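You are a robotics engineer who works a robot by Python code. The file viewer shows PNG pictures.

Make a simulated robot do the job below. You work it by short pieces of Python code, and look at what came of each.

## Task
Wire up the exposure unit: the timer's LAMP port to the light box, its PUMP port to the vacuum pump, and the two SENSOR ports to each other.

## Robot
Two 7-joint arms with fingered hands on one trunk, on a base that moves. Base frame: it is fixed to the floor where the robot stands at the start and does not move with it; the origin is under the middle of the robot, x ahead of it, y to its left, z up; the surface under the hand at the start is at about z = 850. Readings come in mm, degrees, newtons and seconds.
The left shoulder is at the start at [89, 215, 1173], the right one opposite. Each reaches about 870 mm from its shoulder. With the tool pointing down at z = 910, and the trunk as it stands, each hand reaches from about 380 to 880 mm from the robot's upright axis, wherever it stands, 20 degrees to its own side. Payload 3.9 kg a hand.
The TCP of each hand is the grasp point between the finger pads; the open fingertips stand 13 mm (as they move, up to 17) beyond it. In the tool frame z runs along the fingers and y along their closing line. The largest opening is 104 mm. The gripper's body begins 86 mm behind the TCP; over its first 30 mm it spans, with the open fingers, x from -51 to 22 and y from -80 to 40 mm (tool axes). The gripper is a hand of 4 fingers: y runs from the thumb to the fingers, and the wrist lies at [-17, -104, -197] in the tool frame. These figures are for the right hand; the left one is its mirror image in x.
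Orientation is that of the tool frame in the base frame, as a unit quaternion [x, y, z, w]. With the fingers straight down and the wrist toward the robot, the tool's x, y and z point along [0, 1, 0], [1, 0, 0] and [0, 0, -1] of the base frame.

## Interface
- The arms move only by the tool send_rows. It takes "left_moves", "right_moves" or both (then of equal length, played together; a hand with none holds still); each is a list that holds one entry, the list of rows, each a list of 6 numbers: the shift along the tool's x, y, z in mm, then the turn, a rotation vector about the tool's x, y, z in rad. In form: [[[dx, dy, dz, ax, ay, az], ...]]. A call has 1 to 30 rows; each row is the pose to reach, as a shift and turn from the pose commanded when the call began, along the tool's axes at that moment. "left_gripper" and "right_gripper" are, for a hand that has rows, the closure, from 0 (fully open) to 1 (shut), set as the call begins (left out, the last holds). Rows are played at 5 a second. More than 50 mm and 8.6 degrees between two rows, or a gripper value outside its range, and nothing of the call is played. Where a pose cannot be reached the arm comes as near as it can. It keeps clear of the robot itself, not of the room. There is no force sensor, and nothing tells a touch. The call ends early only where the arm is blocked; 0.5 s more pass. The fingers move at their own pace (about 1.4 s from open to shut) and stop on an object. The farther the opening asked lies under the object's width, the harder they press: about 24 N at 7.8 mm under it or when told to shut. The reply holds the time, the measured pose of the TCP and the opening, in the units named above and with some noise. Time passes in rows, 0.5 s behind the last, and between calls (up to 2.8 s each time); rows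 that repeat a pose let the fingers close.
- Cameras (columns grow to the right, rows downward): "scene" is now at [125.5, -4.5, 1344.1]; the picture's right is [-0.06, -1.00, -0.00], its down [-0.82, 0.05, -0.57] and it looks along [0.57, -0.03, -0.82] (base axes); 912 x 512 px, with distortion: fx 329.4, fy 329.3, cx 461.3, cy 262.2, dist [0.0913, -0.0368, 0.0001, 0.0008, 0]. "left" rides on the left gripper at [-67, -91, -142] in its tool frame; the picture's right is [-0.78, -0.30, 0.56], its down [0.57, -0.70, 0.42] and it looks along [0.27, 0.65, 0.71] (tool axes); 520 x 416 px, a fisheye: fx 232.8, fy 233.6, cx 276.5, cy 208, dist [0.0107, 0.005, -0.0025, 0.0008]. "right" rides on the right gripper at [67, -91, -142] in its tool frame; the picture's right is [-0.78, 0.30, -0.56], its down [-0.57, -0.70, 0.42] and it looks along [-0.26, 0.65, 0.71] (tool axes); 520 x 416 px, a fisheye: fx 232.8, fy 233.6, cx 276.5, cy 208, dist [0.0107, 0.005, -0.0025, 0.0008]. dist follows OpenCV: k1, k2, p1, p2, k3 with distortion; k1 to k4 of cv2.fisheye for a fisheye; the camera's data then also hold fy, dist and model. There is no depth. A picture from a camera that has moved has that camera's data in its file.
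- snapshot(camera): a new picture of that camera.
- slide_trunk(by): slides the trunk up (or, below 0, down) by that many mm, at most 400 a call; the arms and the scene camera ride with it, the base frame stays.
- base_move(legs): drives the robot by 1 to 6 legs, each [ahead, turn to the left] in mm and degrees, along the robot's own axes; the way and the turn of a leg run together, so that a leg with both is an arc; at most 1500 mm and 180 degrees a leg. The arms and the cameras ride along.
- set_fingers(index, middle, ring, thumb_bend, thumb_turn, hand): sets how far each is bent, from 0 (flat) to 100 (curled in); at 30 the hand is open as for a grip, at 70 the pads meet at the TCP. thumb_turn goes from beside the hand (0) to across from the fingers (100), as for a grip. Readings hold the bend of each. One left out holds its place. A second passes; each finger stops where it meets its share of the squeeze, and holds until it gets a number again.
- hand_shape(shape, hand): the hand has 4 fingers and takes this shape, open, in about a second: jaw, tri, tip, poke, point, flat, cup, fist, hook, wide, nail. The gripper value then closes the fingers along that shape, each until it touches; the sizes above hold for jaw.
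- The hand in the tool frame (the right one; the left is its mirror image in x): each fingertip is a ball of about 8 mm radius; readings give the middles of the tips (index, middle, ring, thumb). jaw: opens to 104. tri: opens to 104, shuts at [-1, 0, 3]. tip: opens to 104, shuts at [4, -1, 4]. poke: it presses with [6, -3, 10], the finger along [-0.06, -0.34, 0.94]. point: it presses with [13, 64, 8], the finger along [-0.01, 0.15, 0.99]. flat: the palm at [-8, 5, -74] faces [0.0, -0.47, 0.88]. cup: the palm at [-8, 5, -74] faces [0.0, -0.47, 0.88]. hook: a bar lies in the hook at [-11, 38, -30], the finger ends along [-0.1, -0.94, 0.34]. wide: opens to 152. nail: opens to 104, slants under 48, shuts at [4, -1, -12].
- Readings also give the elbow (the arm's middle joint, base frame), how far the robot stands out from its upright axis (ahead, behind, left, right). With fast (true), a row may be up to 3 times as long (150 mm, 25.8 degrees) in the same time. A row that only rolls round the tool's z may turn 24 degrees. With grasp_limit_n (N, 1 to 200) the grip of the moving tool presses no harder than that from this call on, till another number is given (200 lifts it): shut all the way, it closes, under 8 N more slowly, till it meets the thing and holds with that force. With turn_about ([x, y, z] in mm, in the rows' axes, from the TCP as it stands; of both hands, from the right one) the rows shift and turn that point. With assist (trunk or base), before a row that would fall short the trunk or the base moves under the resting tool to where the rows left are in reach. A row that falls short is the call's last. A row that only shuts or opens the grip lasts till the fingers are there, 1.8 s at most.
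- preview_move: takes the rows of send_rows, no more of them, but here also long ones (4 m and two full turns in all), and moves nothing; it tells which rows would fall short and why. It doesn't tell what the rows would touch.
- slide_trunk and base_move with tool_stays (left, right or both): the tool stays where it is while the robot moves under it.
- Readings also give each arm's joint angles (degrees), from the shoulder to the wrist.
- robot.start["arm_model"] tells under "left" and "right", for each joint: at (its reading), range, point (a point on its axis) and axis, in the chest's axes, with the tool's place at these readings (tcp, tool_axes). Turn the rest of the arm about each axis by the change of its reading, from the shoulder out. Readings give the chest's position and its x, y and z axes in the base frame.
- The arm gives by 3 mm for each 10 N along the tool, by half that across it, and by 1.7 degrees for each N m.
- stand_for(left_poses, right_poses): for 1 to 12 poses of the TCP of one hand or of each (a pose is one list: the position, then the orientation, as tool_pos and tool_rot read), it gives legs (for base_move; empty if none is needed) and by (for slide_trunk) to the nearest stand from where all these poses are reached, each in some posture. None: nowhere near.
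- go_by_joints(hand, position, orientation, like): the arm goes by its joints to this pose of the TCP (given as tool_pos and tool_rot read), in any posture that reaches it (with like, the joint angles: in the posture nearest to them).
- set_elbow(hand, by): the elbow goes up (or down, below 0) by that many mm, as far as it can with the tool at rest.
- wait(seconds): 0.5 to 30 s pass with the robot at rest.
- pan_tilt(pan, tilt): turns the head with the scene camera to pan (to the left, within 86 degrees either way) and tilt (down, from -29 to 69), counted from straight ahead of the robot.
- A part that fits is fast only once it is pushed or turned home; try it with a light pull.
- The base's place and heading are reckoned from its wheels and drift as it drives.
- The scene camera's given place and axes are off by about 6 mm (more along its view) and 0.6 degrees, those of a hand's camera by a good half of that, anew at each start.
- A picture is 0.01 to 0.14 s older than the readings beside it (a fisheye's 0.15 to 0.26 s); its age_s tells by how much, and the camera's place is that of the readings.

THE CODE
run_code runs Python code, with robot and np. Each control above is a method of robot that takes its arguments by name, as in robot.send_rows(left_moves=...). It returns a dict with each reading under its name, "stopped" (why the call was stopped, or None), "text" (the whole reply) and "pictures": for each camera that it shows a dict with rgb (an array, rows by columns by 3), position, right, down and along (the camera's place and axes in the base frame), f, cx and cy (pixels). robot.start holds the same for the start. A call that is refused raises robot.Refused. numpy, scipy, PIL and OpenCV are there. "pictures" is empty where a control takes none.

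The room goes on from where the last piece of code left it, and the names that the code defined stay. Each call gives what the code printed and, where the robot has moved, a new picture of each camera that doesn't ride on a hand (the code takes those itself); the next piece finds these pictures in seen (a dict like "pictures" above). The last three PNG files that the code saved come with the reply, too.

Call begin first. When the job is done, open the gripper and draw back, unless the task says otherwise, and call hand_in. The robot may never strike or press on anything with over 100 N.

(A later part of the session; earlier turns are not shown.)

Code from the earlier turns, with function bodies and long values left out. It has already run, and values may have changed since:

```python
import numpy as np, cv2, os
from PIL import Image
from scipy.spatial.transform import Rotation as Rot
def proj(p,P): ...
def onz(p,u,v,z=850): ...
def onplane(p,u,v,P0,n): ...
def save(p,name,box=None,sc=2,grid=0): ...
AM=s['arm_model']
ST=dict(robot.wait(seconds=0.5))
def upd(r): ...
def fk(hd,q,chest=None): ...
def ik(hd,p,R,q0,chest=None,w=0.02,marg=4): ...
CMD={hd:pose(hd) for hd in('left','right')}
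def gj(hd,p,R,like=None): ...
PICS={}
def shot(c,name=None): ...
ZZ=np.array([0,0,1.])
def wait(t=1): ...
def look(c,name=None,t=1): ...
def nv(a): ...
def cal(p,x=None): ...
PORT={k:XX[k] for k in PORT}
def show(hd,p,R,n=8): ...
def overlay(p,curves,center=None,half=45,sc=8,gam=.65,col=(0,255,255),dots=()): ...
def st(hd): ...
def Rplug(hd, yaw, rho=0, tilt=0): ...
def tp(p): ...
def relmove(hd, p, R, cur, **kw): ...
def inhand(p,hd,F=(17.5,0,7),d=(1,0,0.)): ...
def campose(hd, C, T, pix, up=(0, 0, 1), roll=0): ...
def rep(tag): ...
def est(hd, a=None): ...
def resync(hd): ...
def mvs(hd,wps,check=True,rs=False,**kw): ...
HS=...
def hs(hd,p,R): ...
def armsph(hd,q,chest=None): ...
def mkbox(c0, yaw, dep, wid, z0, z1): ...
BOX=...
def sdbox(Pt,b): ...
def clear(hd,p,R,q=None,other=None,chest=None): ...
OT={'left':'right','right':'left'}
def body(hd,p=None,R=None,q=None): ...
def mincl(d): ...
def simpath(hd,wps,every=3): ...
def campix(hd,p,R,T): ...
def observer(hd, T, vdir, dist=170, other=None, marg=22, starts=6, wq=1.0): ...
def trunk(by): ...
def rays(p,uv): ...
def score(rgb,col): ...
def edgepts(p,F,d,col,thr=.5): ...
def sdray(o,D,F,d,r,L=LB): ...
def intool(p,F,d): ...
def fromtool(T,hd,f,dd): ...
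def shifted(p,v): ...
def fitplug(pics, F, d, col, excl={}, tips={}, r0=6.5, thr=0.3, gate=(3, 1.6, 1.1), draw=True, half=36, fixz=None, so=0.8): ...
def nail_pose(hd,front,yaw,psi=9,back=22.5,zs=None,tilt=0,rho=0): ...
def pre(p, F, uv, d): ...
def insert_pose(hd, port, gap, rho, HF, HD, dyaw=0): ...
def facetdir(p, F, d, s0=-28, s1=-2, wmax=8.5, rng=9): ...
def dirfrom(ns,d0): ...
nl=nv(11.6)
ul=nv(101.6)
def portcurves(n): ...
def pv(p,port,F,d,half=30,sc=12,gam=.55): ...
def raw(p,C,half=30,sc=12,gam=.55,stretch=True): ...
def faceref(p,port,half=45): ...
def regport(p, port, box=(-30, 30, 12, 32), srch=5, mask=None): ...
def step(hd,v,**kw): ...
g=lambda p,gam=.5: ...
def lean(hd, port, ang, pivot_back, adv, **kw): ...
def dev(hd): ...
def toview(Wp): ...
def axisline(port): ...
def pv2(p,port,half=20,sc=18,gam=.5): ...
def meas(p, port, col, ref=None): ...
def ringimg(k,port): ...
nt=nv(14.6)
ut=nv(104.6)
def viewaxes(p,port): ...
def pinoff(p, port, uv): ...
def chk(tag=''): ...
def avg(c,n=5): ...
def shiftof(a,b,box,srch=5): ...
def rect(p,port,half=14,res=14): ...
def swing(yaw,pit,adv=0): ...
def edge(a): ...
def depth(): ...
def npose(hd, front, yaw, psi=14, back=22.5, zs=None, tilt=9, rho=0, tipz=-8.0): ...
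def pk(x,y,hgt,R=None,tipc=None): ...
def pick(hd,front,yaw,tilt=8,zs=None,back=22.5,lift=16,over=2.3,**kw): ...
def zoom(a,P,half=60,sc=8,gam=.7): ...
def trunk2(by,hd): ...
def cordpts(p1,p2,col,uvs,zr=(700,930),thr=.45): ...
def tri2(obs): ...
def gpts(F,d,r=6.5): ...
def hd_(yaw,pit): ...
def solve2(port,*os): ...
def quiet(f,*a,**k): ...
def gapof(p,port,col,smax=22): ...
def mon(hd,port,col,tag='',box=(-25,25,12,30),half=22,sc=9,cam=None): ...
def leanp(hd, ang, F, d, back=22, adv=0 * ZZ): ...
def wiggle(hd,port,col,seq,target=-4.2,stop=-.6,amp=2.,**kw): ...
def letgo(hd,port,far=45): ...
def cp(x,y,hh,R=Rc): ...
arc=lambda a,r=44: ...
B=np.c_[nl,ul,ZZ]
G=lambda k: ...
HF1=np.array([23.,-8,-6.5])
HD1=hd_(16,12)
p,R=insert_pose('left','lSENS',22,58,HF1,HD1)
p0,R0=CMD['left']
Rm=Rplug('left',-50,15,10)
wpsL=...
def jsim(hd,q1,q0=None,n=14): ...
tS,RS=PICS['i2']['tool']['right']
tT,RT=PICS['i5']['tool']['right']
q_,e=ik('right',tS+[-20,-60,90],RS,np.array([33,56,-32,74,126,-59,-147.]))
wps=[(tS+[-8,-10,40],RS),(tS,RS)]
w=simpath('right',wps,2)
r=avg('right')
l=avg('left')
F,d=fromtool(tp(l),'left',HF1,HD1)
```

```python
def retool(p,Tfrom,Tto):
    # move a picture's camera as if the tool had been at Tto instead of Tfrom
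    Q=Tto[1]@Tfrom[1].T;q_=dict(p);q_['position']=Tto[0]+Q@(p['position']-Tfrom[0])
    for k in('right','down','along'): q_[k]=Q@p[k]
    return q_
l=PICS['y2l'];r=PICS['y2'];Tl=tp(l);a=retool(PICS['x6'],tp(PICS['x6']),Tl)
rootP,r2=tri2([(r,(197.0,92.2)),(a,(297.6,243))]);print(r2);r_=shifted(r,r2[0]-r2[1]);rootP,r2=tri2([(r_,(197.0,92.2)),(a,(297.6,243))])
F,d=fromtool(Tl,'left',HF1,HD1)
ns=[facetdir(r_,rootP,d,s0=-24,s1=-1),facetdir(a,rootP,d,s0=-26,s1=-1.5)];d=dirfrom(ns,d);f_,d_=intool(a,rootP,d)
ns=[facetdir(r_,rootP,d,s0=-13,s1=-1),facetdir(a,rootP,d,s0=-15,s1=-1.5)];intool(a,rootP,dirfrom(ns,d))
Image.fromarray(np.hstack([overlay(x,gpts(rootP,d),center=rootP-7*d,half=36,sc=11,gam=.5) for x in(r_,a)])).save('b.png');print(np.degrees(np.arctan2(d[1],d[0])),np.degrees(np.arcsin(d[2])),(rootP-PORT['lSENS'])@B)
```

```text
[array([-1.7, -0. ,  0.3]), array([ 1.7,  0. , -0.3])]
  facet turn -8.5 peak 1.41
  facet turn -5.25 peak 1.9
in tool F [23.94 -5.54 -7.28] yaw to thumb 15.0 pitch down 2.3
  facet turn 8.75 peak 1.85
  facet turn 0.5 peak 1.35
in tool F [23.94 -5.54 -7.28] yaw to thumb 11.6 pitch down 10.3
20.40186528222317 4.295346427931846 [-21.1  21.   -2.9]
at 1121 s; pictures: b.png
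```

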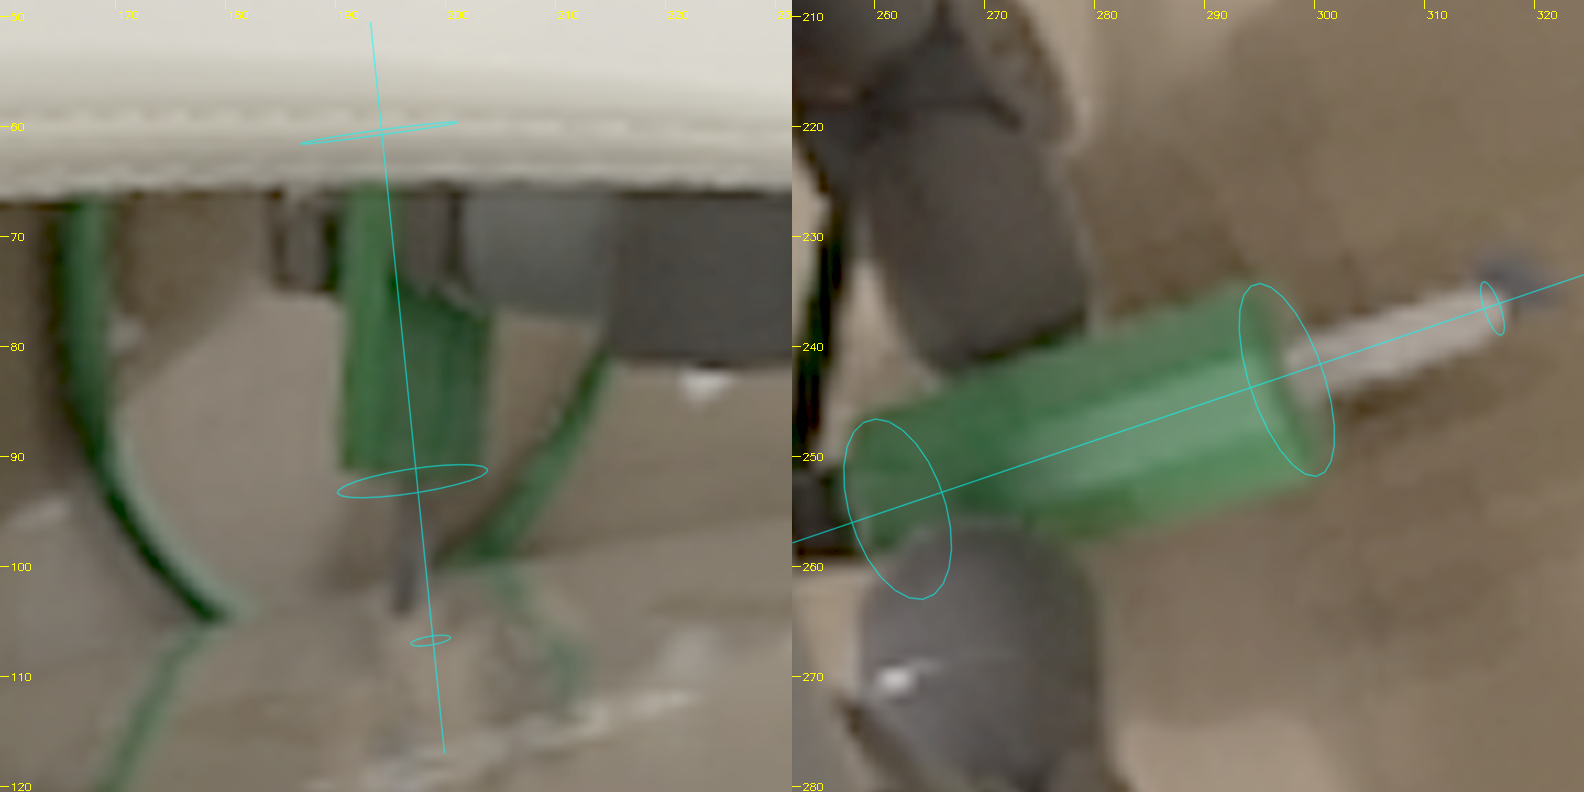

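```python
HF1=np.array([23.9,-5.6,-7.3]);HD1=hd_(11.6,10.5)
print('face px',proj(cal(r),PORT['lSENS']+21*ul-3*ZZ),'21 out',proj(cal(r),PORT['lSENS']+21*ul-3*ZZ-21*nl))
resync('left');p,R=insert_pose('left','lSENS',20.5,58,HF1,HD1)
mvs('left',[(p+18*ul,R),(p+9*ul,R)],step=2,astep=1.);wait(.5);print(dev('left'))
wps=[(CMD['right'][0]+[0,0,22],None),(tT+[0,0,25],RT),(tT+[0,0,4],RT)];w=simpath('right',wps,3)
if w[2]>10:
    mvs('right',wps,step=12,astep=4);wait(1);r=avg('right');PICS['y3']=r;qt=regport(r,'lSENS',box=(-25,25,12,30))
    save((255*(r['rgb']/255.)**.55).astype(np.uint8),'a.png',box=(30,70,190,230),sc=7,grid=10)
    F,d=fromtool(est('left'),'left',HF1,HD1)
    Image.fromarray(np.hstack([raw(qt,PORT['lSENS']-12*nl,half=30,sc=13),overlay(qt,gpts(F,d)+portcurves('lSENS')+axisline('lSENS'),center=PORT['lSENS']-12*nl,half=30,sc=13)])).save('b.png')
```

```text
face px [197.1 110.4] 21 out [197.9  88.8]
left at [ 523.5 -174.3  891.9] err [0.4 4.9 0.4] 0.64 w 6.0 q [ 77.7  23.8 -85.9  75.  -92.2  51.3   2.8] el [373.3, 240.3, 1178.6]
(array([1.2, 4.5, 0.9]), array([-0.7,  0.1,  0. ]))
[ 661. -188. 1021.] 0.0 [  30.   45.   -9.   94.  100.  -70. -117.] el [ 234. -407. 1062.] ('cyl', 8, 11)
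[ 667. -165. 1016.] 0.0 [ 36.  51. -23. 100.  90. -59. -85.] el [ 248. -420. 1094.] ('cyl', 8, 29)
[ 671. -149.  993.] 0.0 [ 42.  54. -35.  99.  83. -53. -65.] el [ 266. -419. 1118.] ('light', 10, 18)
worst ('cyl', 8, 11)
right at [ 670.5 -148.4  993.1] err [-0.8  0.8  0.5] 0.11 w 24.3 q [ 42.9  54.4 -36.3  99.3  83.1 -52.6 -64. ] el [264.9, -421.3, 1118.7]
port px [105.07 183.86] shift [-0.74  0.45] ncc 0.9
at 1130 s; pictures: scene, a.png, b.png
```

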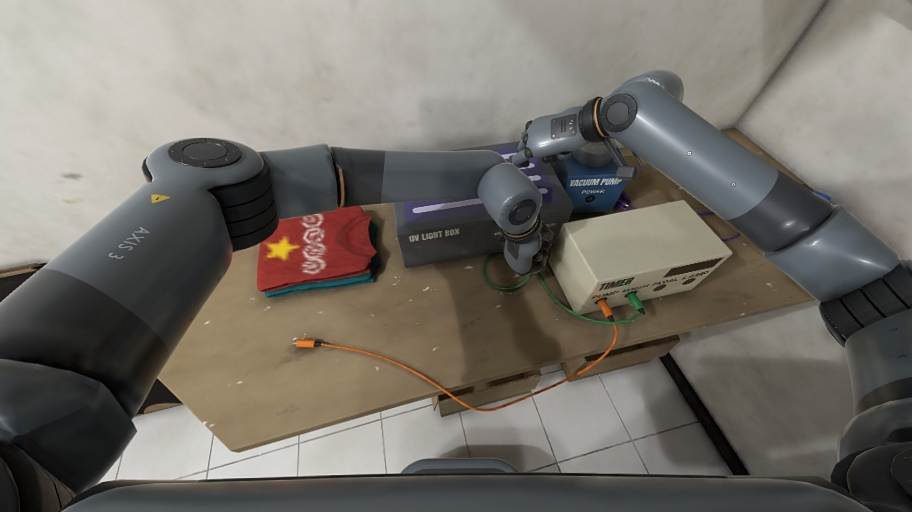

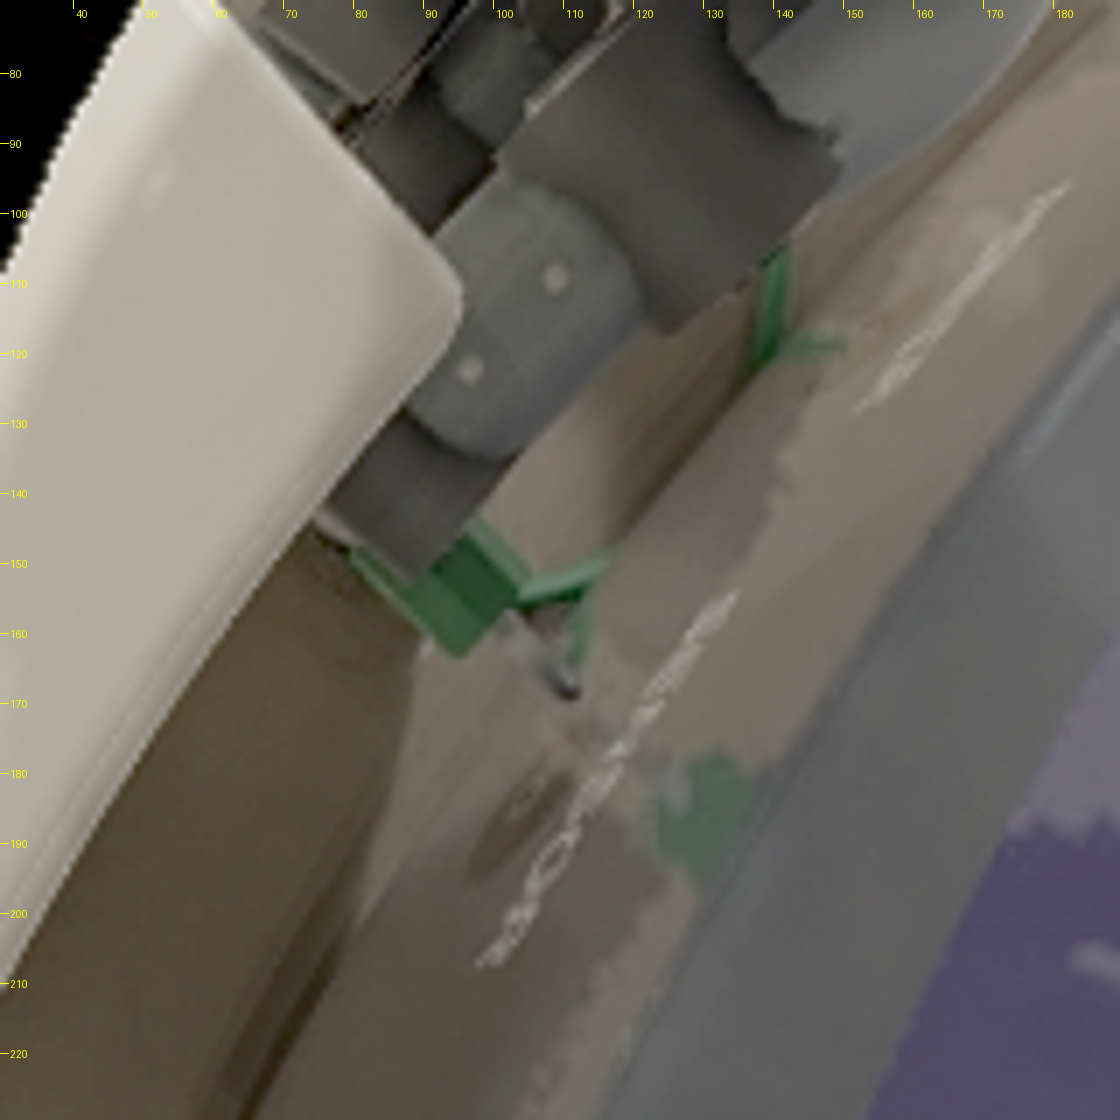

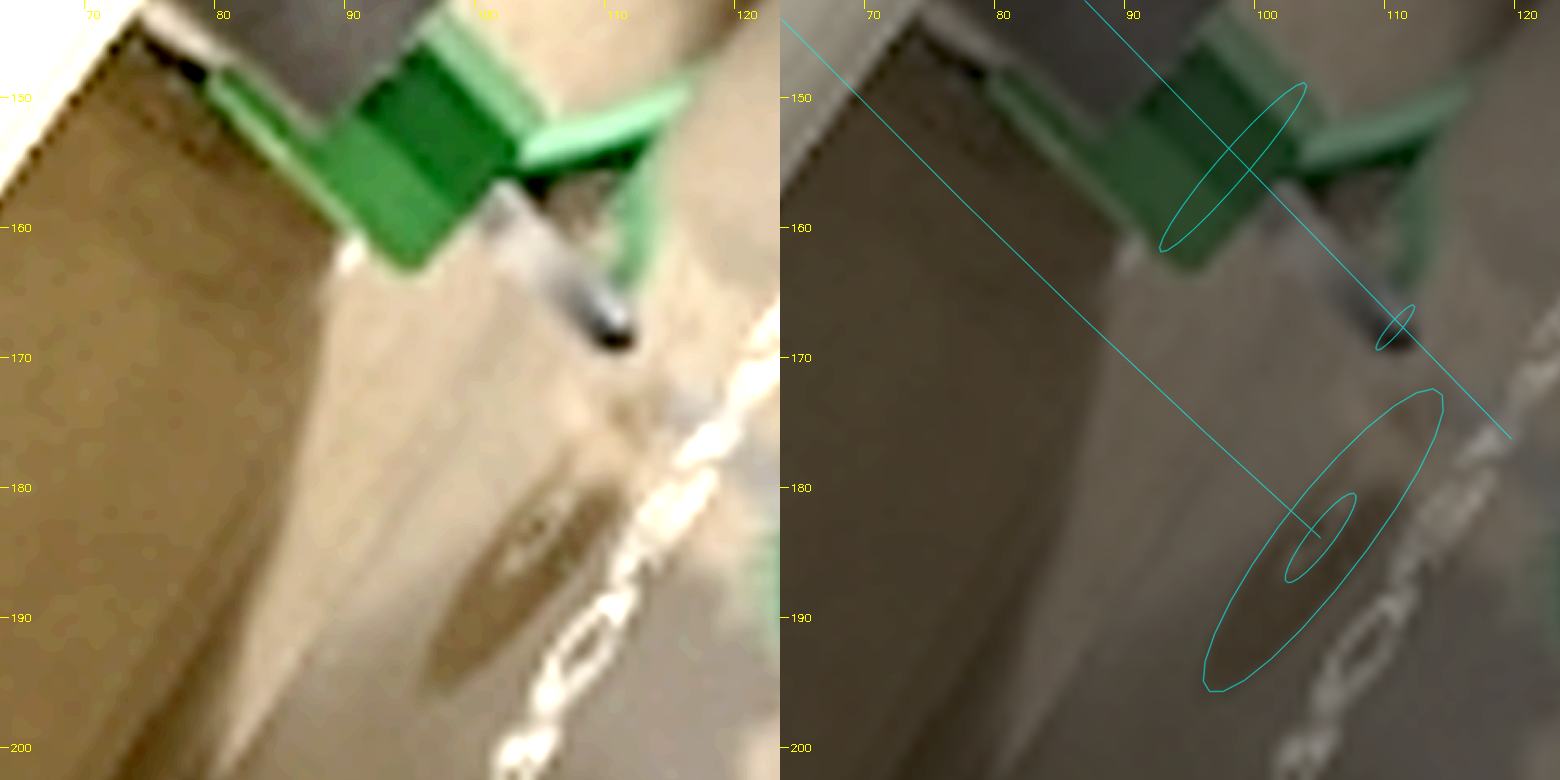

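```python
print(dev('left'));s=avg('scene');save((255*(s['rgb']/255.)**.6).astype(np.uint8),'a.png',box=(480,190,600,310),sc=9)
l=avg('left');save((255*(l['rgb']/255.)**.6).astype(np.uint8),'b.png')
for i in range(3):
    step('left',2.5*ul,step=1.25);wait(.5);dv,dr=dev('left');t,R=est('left');print((fromtool((t,R),'left',HF1,HD1)[0]-PORT['lSENS'])@B,dv@B,dr@B)
```

```text
(array([1.4, 4.4, 0.7]), array([-0.6,  0.1,  0.1]))
[-18.7  14.2   0.5] [1.8 2.6 0.7] [-0.4  0.3  0.2]
[-20.9  15.5   0.8] [-0.4  1.5  0.9] [-0.3  0.1 -0.1]
[-20.3  17.    1.4] [0.1 0.4 1.4] [-0.   0.1 -0.1]
at 1136 s; pictures: scene, a.png, b.png
```

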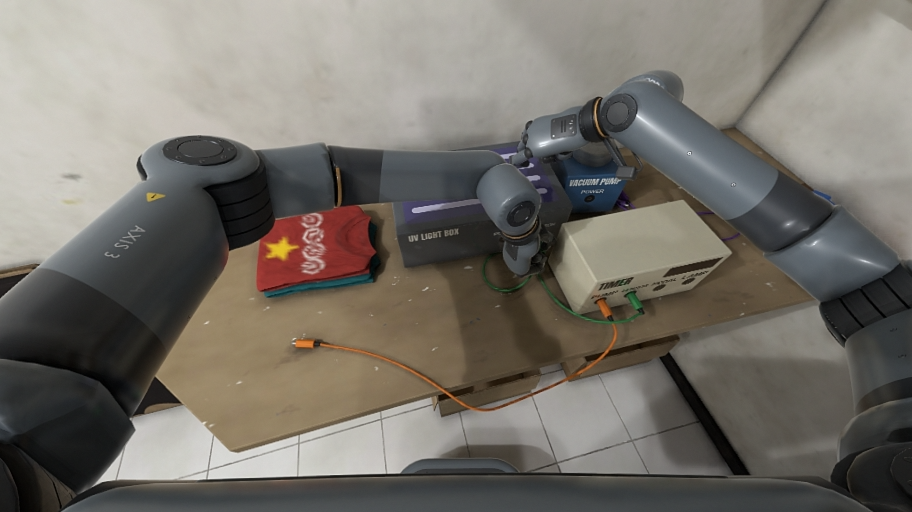

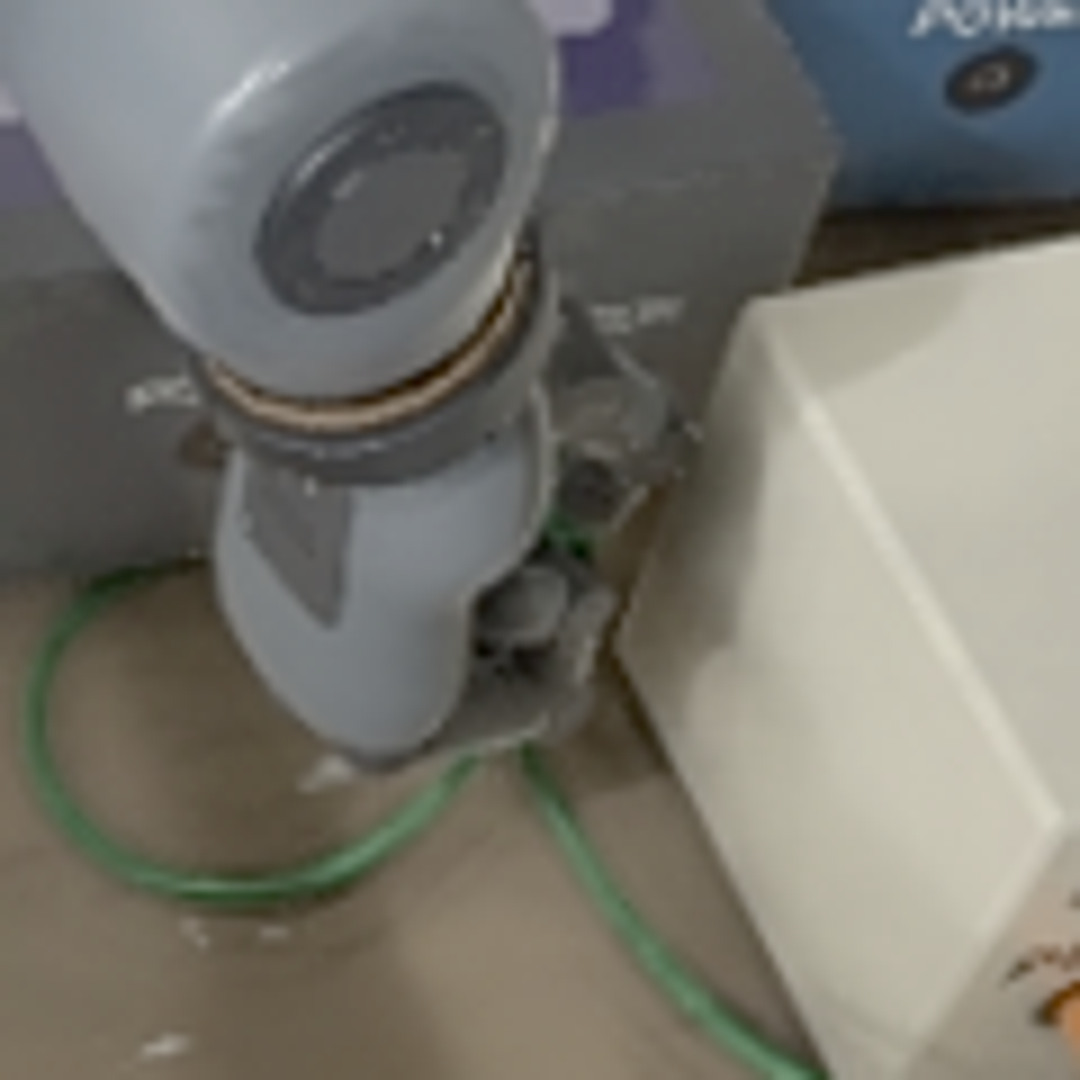

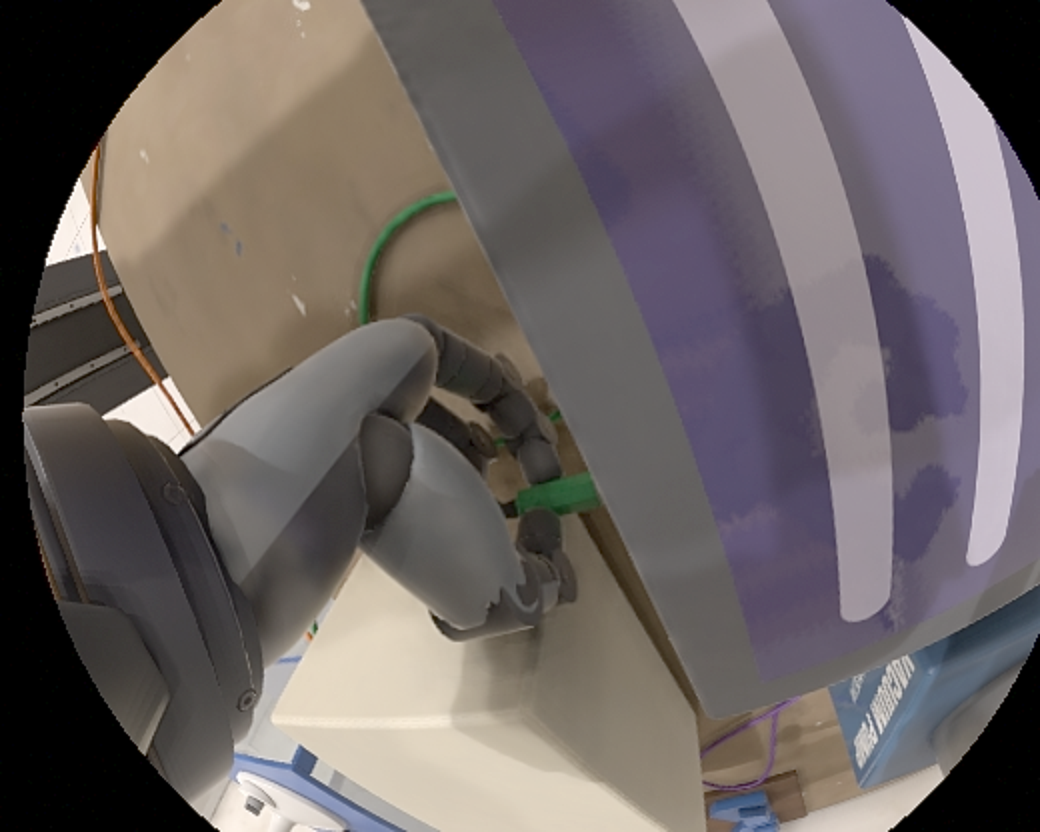

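```python
qq=cal(qt);C0=PORT['lSENS']
print('cam',(qq['position']-C0)@B)
for nm,uv,z in[('corner',(96.5,113),971),('edge',(75,143),971),('edge2',(40,194),971),('side',(70,78),971),('knuckle FR',(89,152),915),('knuckle FR',(89,152),925),('knuckle FL',(103,135),930),('hidden',(77,141),920),('shoulder',(100,158),903),('k2 FR',(124,117),960),('k2 RR',(100,92),960)]:
    print(nm,z,(onz(qq,*uv,z)-C0)@B)
l=PICS['y2l'];r=PICS['y2'];qs=cal(r)
for nm,uv,lat in[('knuckle',(225,82),0),('shoulder',(197,92.2),17)]:
    print(nm,(onplane(qs,*uv,C0+lat*ul,ul)-C0)@B)
# the same thumb, right hand, from the side and from above
sheet_=[ (255*(PICS[k]['rgb']/255.)**.55).astype(np.uint8) for k in('w4','w5')]
save(sheet_[0],'a.png',box=(350,90,490,260),sc=6,grid=10);save(sheet_[1],'b.png',box=(310,30,490,180),sc=6,grid=10)
```

```text
cam [-45.1 -68.8 176.2]
corner 971 [-43.4  -6.5  72.7]
edge 971 [-41.4 -24.4  72.7]
edge2 971 [-40.5 -50.4  72.7]
side 971 [-65.1  -5.4  72.7]
knuckle FR 915 [-27.5   2.4  16.7]
knuckle FR 925 [-28.6  -2.1  26.7]
knuckle FL 930 [-29.2  11.   31.7]
hidden 920 [-39.4  -0.5  21.7]
shoulder 903 [-16.4  10.6   4.7]
k2 FR 960 [-30.4  11.6  61.7]
k2 RR 960 [-50.4  10.   61.7]
knuckle [-29.5  -0.   36. ]
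shoulder [-18.1  17.   -1.2]
at 1136 s; pictures: a.png, b.png
```

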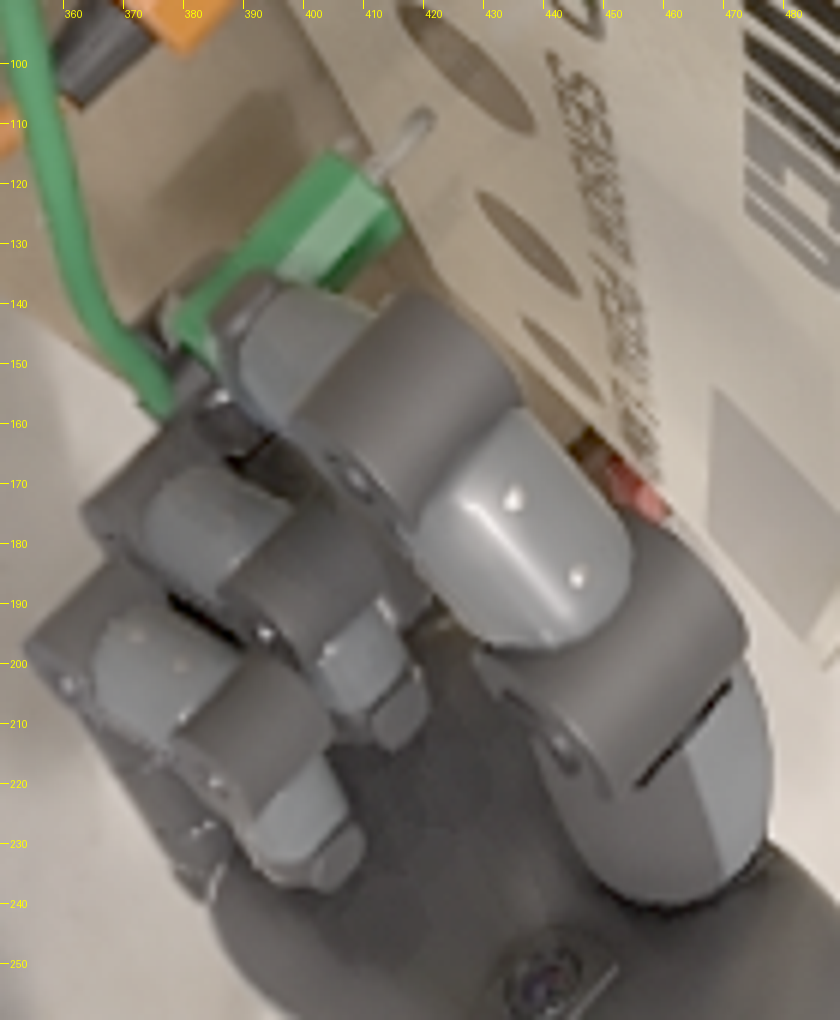

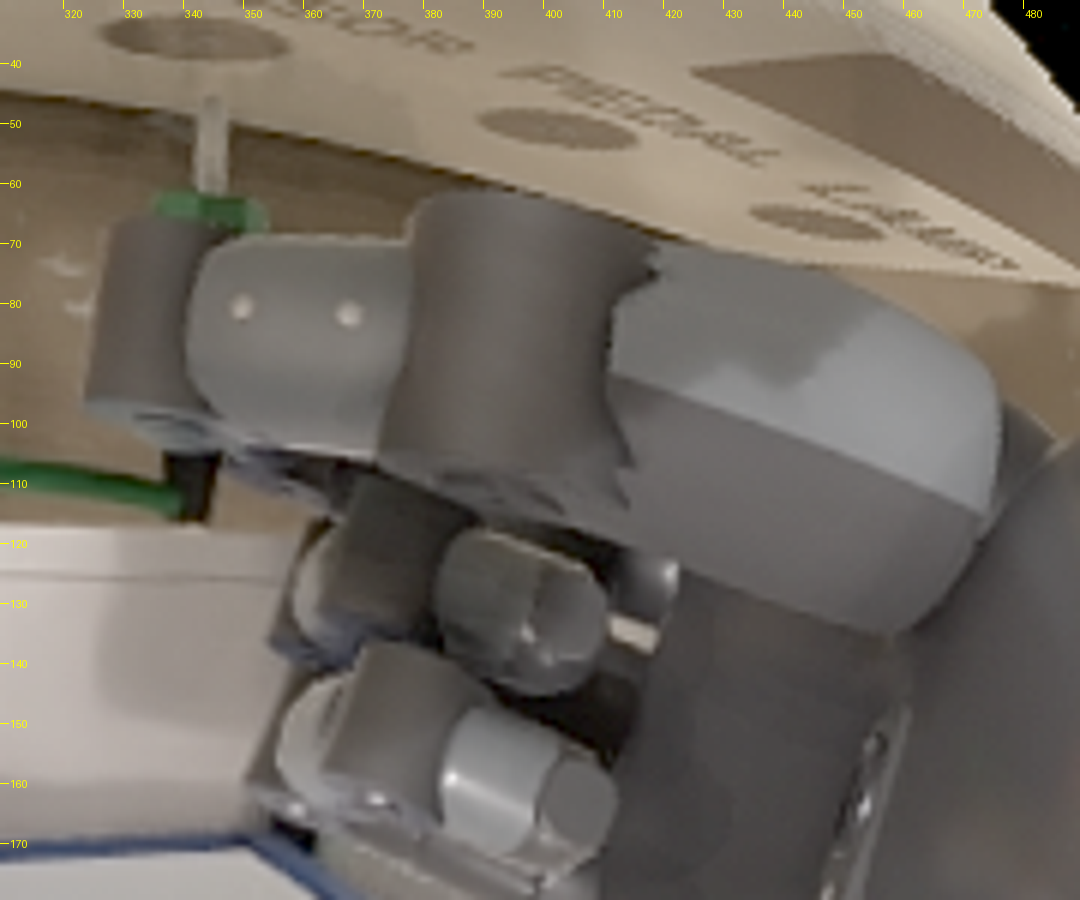

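```python
pr=shot('right');pl=shot('left');ps=shot('scene')
from PIL import Image
Image.fromarray(pr['rgb']).resize((1040,832),Image.LANCZOS).save('r.png')
Image.fromarray(pl['rgb']).resize((1040,832),Image.LANCZOS).save('l.png')
Image.fromarray(ps['rgb']).resize((1824,1024),Image.LANCZOS).save('s.png')
st('left');st('right')
```

```text
left [ 522.  -171.5  893. ] w 6.1 [[-8.7, 10.2, -11.3], [10.7, -1.8, -56.8], [30.3, -5.1, -64.0], [1.9, -13.4, -14.0]] [74.0, 100.0, 100.0, 50.0, 100.0]
right [ 672.1 -149.5  992.6] w 24.3 [[8.7, 18.4, -12.2], [-10.8, -4.2, -45.9], [-30.4, -7.2, -53.8], [0.0, -21.5, -13.1]] [72.0, 93.0, 95.0, 50.0, 100.0]
at 1136 s; pictures: r.png, l.png, s.png
```

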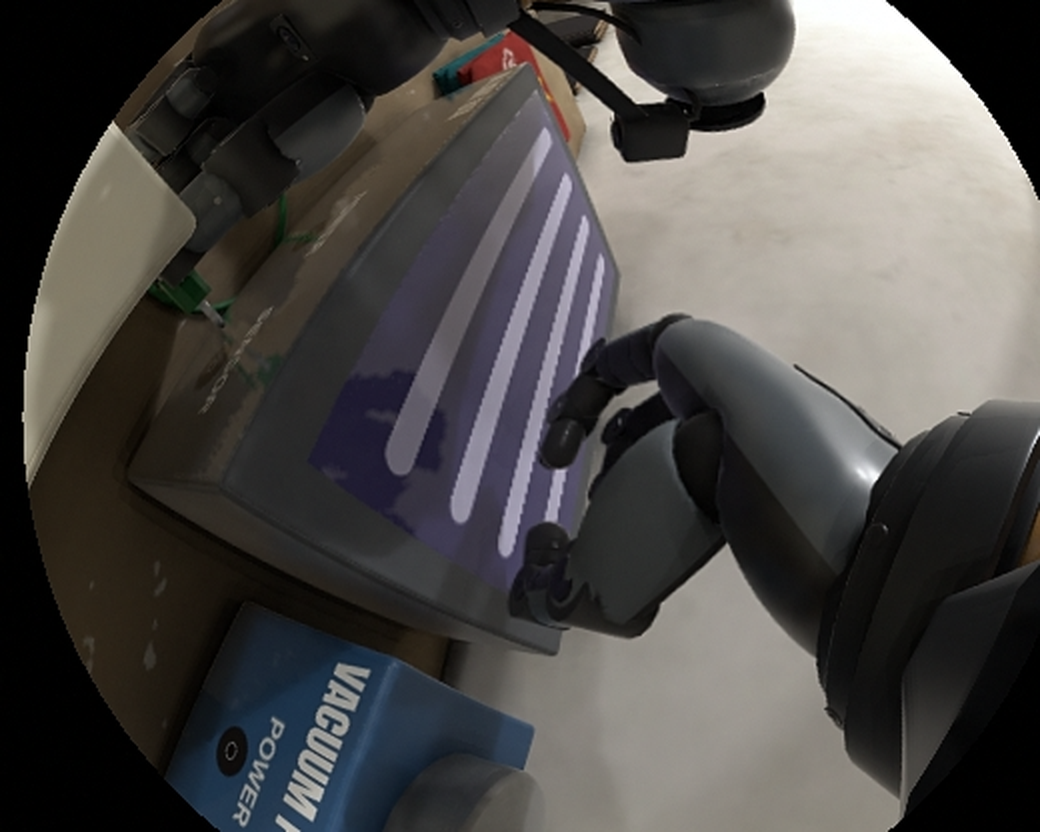

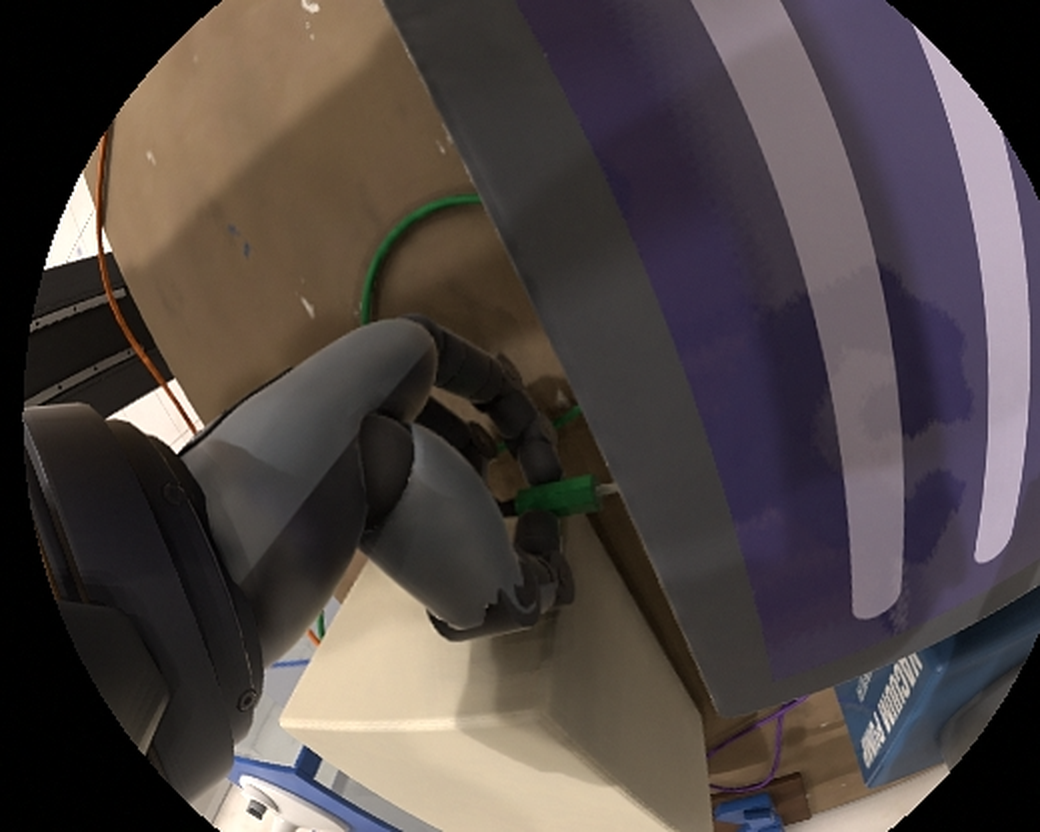

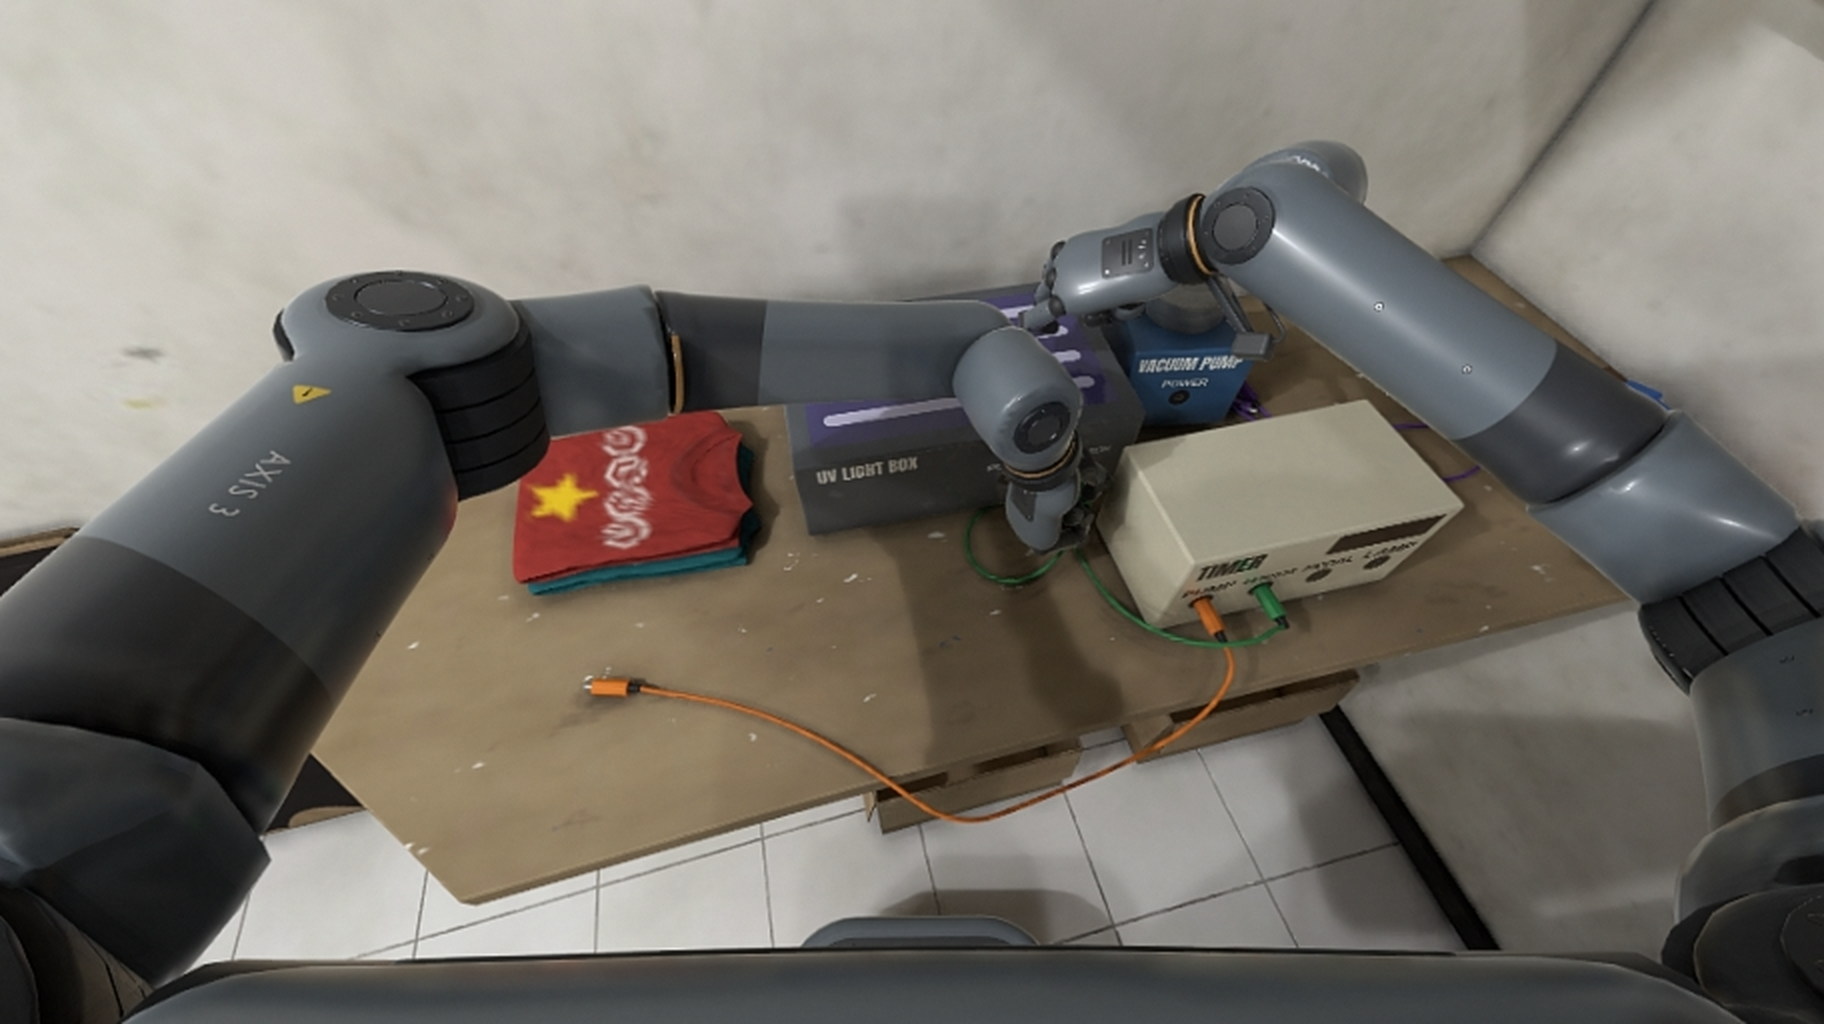

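```python
sc0=avg('scene',4)
tc=BOX['timer'][0].copy();print(tc,BOX['timer'][2])
Rw=np.stack([ut,nt,-ZZ],1);print(np.linalg.det(Rw))
pw=np.r_[tc[:2],971-32]+8*ut
resync('right')
wps=[(CMD['right'][0]+[0,0,40],None),(np.r_[pw[:2]+[30,30],1060],Rw),(pw+[0,0,70],Rw)]
simpath('right',wps)
show('right',pw,Rw)
```

```text
[ 489.1 -317.7  910.8] [ 63.5 120.   60.8]
0.9999999999999999
[ 671. -149. 1013.] 0.0 [ 45.  55. -36. 100.  84. -54. -63.] el [ 270. -424. 1129.] ('light', 10, 38)
[ 643. -173. 1038.] 0.0 [ 42.  64. -35. 110.  79. -51. -40.] el [ 244. -454. 1151.] ('cyl', 9, 56)
[ 601. -209. 1045.] 0.0 [ 33.  71. -29. 120.  70. -54. -10.] el [ 203. -479. 1159.] ('cyl', 5, 62)
[ 559. -244. 1053.] 0.0 [ 24.  78. -20. 128.  66. -59.  15.] el [ 165. -497. 1175.] ('timer', 9, 71)
[ 517. -280. 1060.] 0.0 [ 13.  89.  -9. 133.  70. -61.  37.] el [ 124. -510. 1221.] ('timer', 10, 74)
[ 487. -310. 1009.] 0.0 [-12.  90.   4. 135.  65. -52.  35.] el [  78. -514. 1221.] ('timer', 10, 24)
worst ('timer', 10, 24)
    [ -7.  87. -13. 132.  51. -46.  39.] el [  83. -513. 1196.]
    [  12.   99.  -29.  114.  -98.   34. -164.] el [ 112. -510. 1258.]
    [  42.  104.  -63.  115.  -96.   29. -163.] el [ 124. -504. 1288.]
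    [ 120.   -9.  143.  116.  -57.  -68. -107.] el [ 330.  -73. 1325.]
at 1137 s; pictures: scene
```

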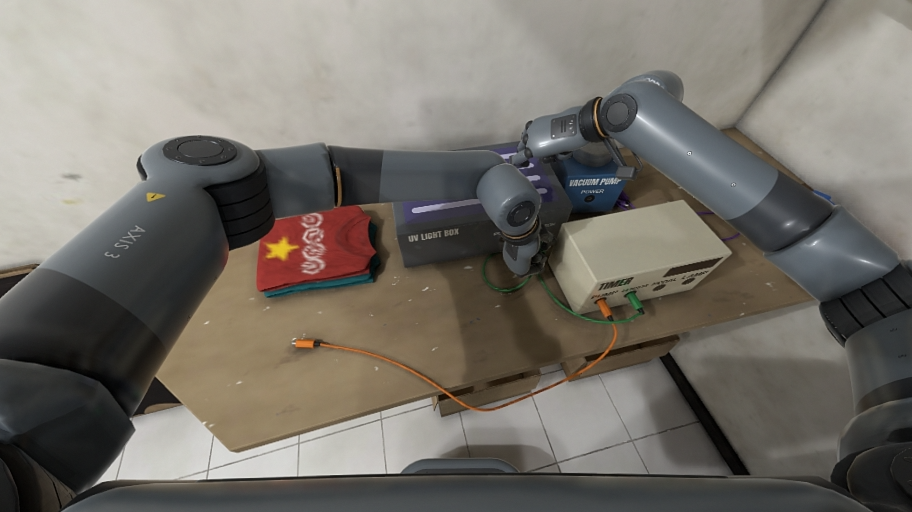

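```python
print(AM['right']['range']);print(HS)
step('left',12*ul,step=4)
mvs('right',wps[:2]+[(pw+[0,0,85],Rw)],step=25)
upd(robot.hand_shape(shape='wide',hand='right'));st('right')
pr=look('right');save(pr,'r.png')
sc1=shot('scene');save(sc1,'s.png',(480,100,800,380),4,grid=20)
```

```text
[[-66.0, 170.0], [-23.0, 147.0], [-147.0, 147.0], [2.0, 144.0], [-164.0, 164.0], [-115.0, 115.0], [-172.0, 172.0]]
[[ -17. -104. -197.   62.]
 [ -17.  -64. -143.   44.]
 [ -13.  -25. -105.   37.]
 [ -13.   20.  -80.   37.]
 [ -12.   38.  -40.   26.]
 [ -30.   25.  -25.   20.]
 [   4.   24.  -12.   17.]
 [   8.  -36.  -65.   20.]
 [   0.  -36.  -25.   17.]
 [   0.  -20.   -6.   14.]
 [   0.   15.    0.   14.]
 [  67.  -91. -142.   27.]
 [  30.  -78. -145.   18.]]
right at [ 486.5 -308.9 1023. ] err [-0.6  1.1 -1. ] 0.13 w 24.3 q [-10.2  83.9   7.2 135.8  65.6 -59.7  32. ] el [74.2, -512.2, 1191.7]
right [ 486.4 -309.  1023. ] w 144.4 [[15.2, 79.9, -13.1], [-11.2, 78.0, -11.2], [-35.8, 73.4, -11.4], [0.0, -81.6, -12.0]] [17.0, 19.0, 20.0, 0.0, 96.0]
at 1145 s; pictures: scene, r.png, s.png
```

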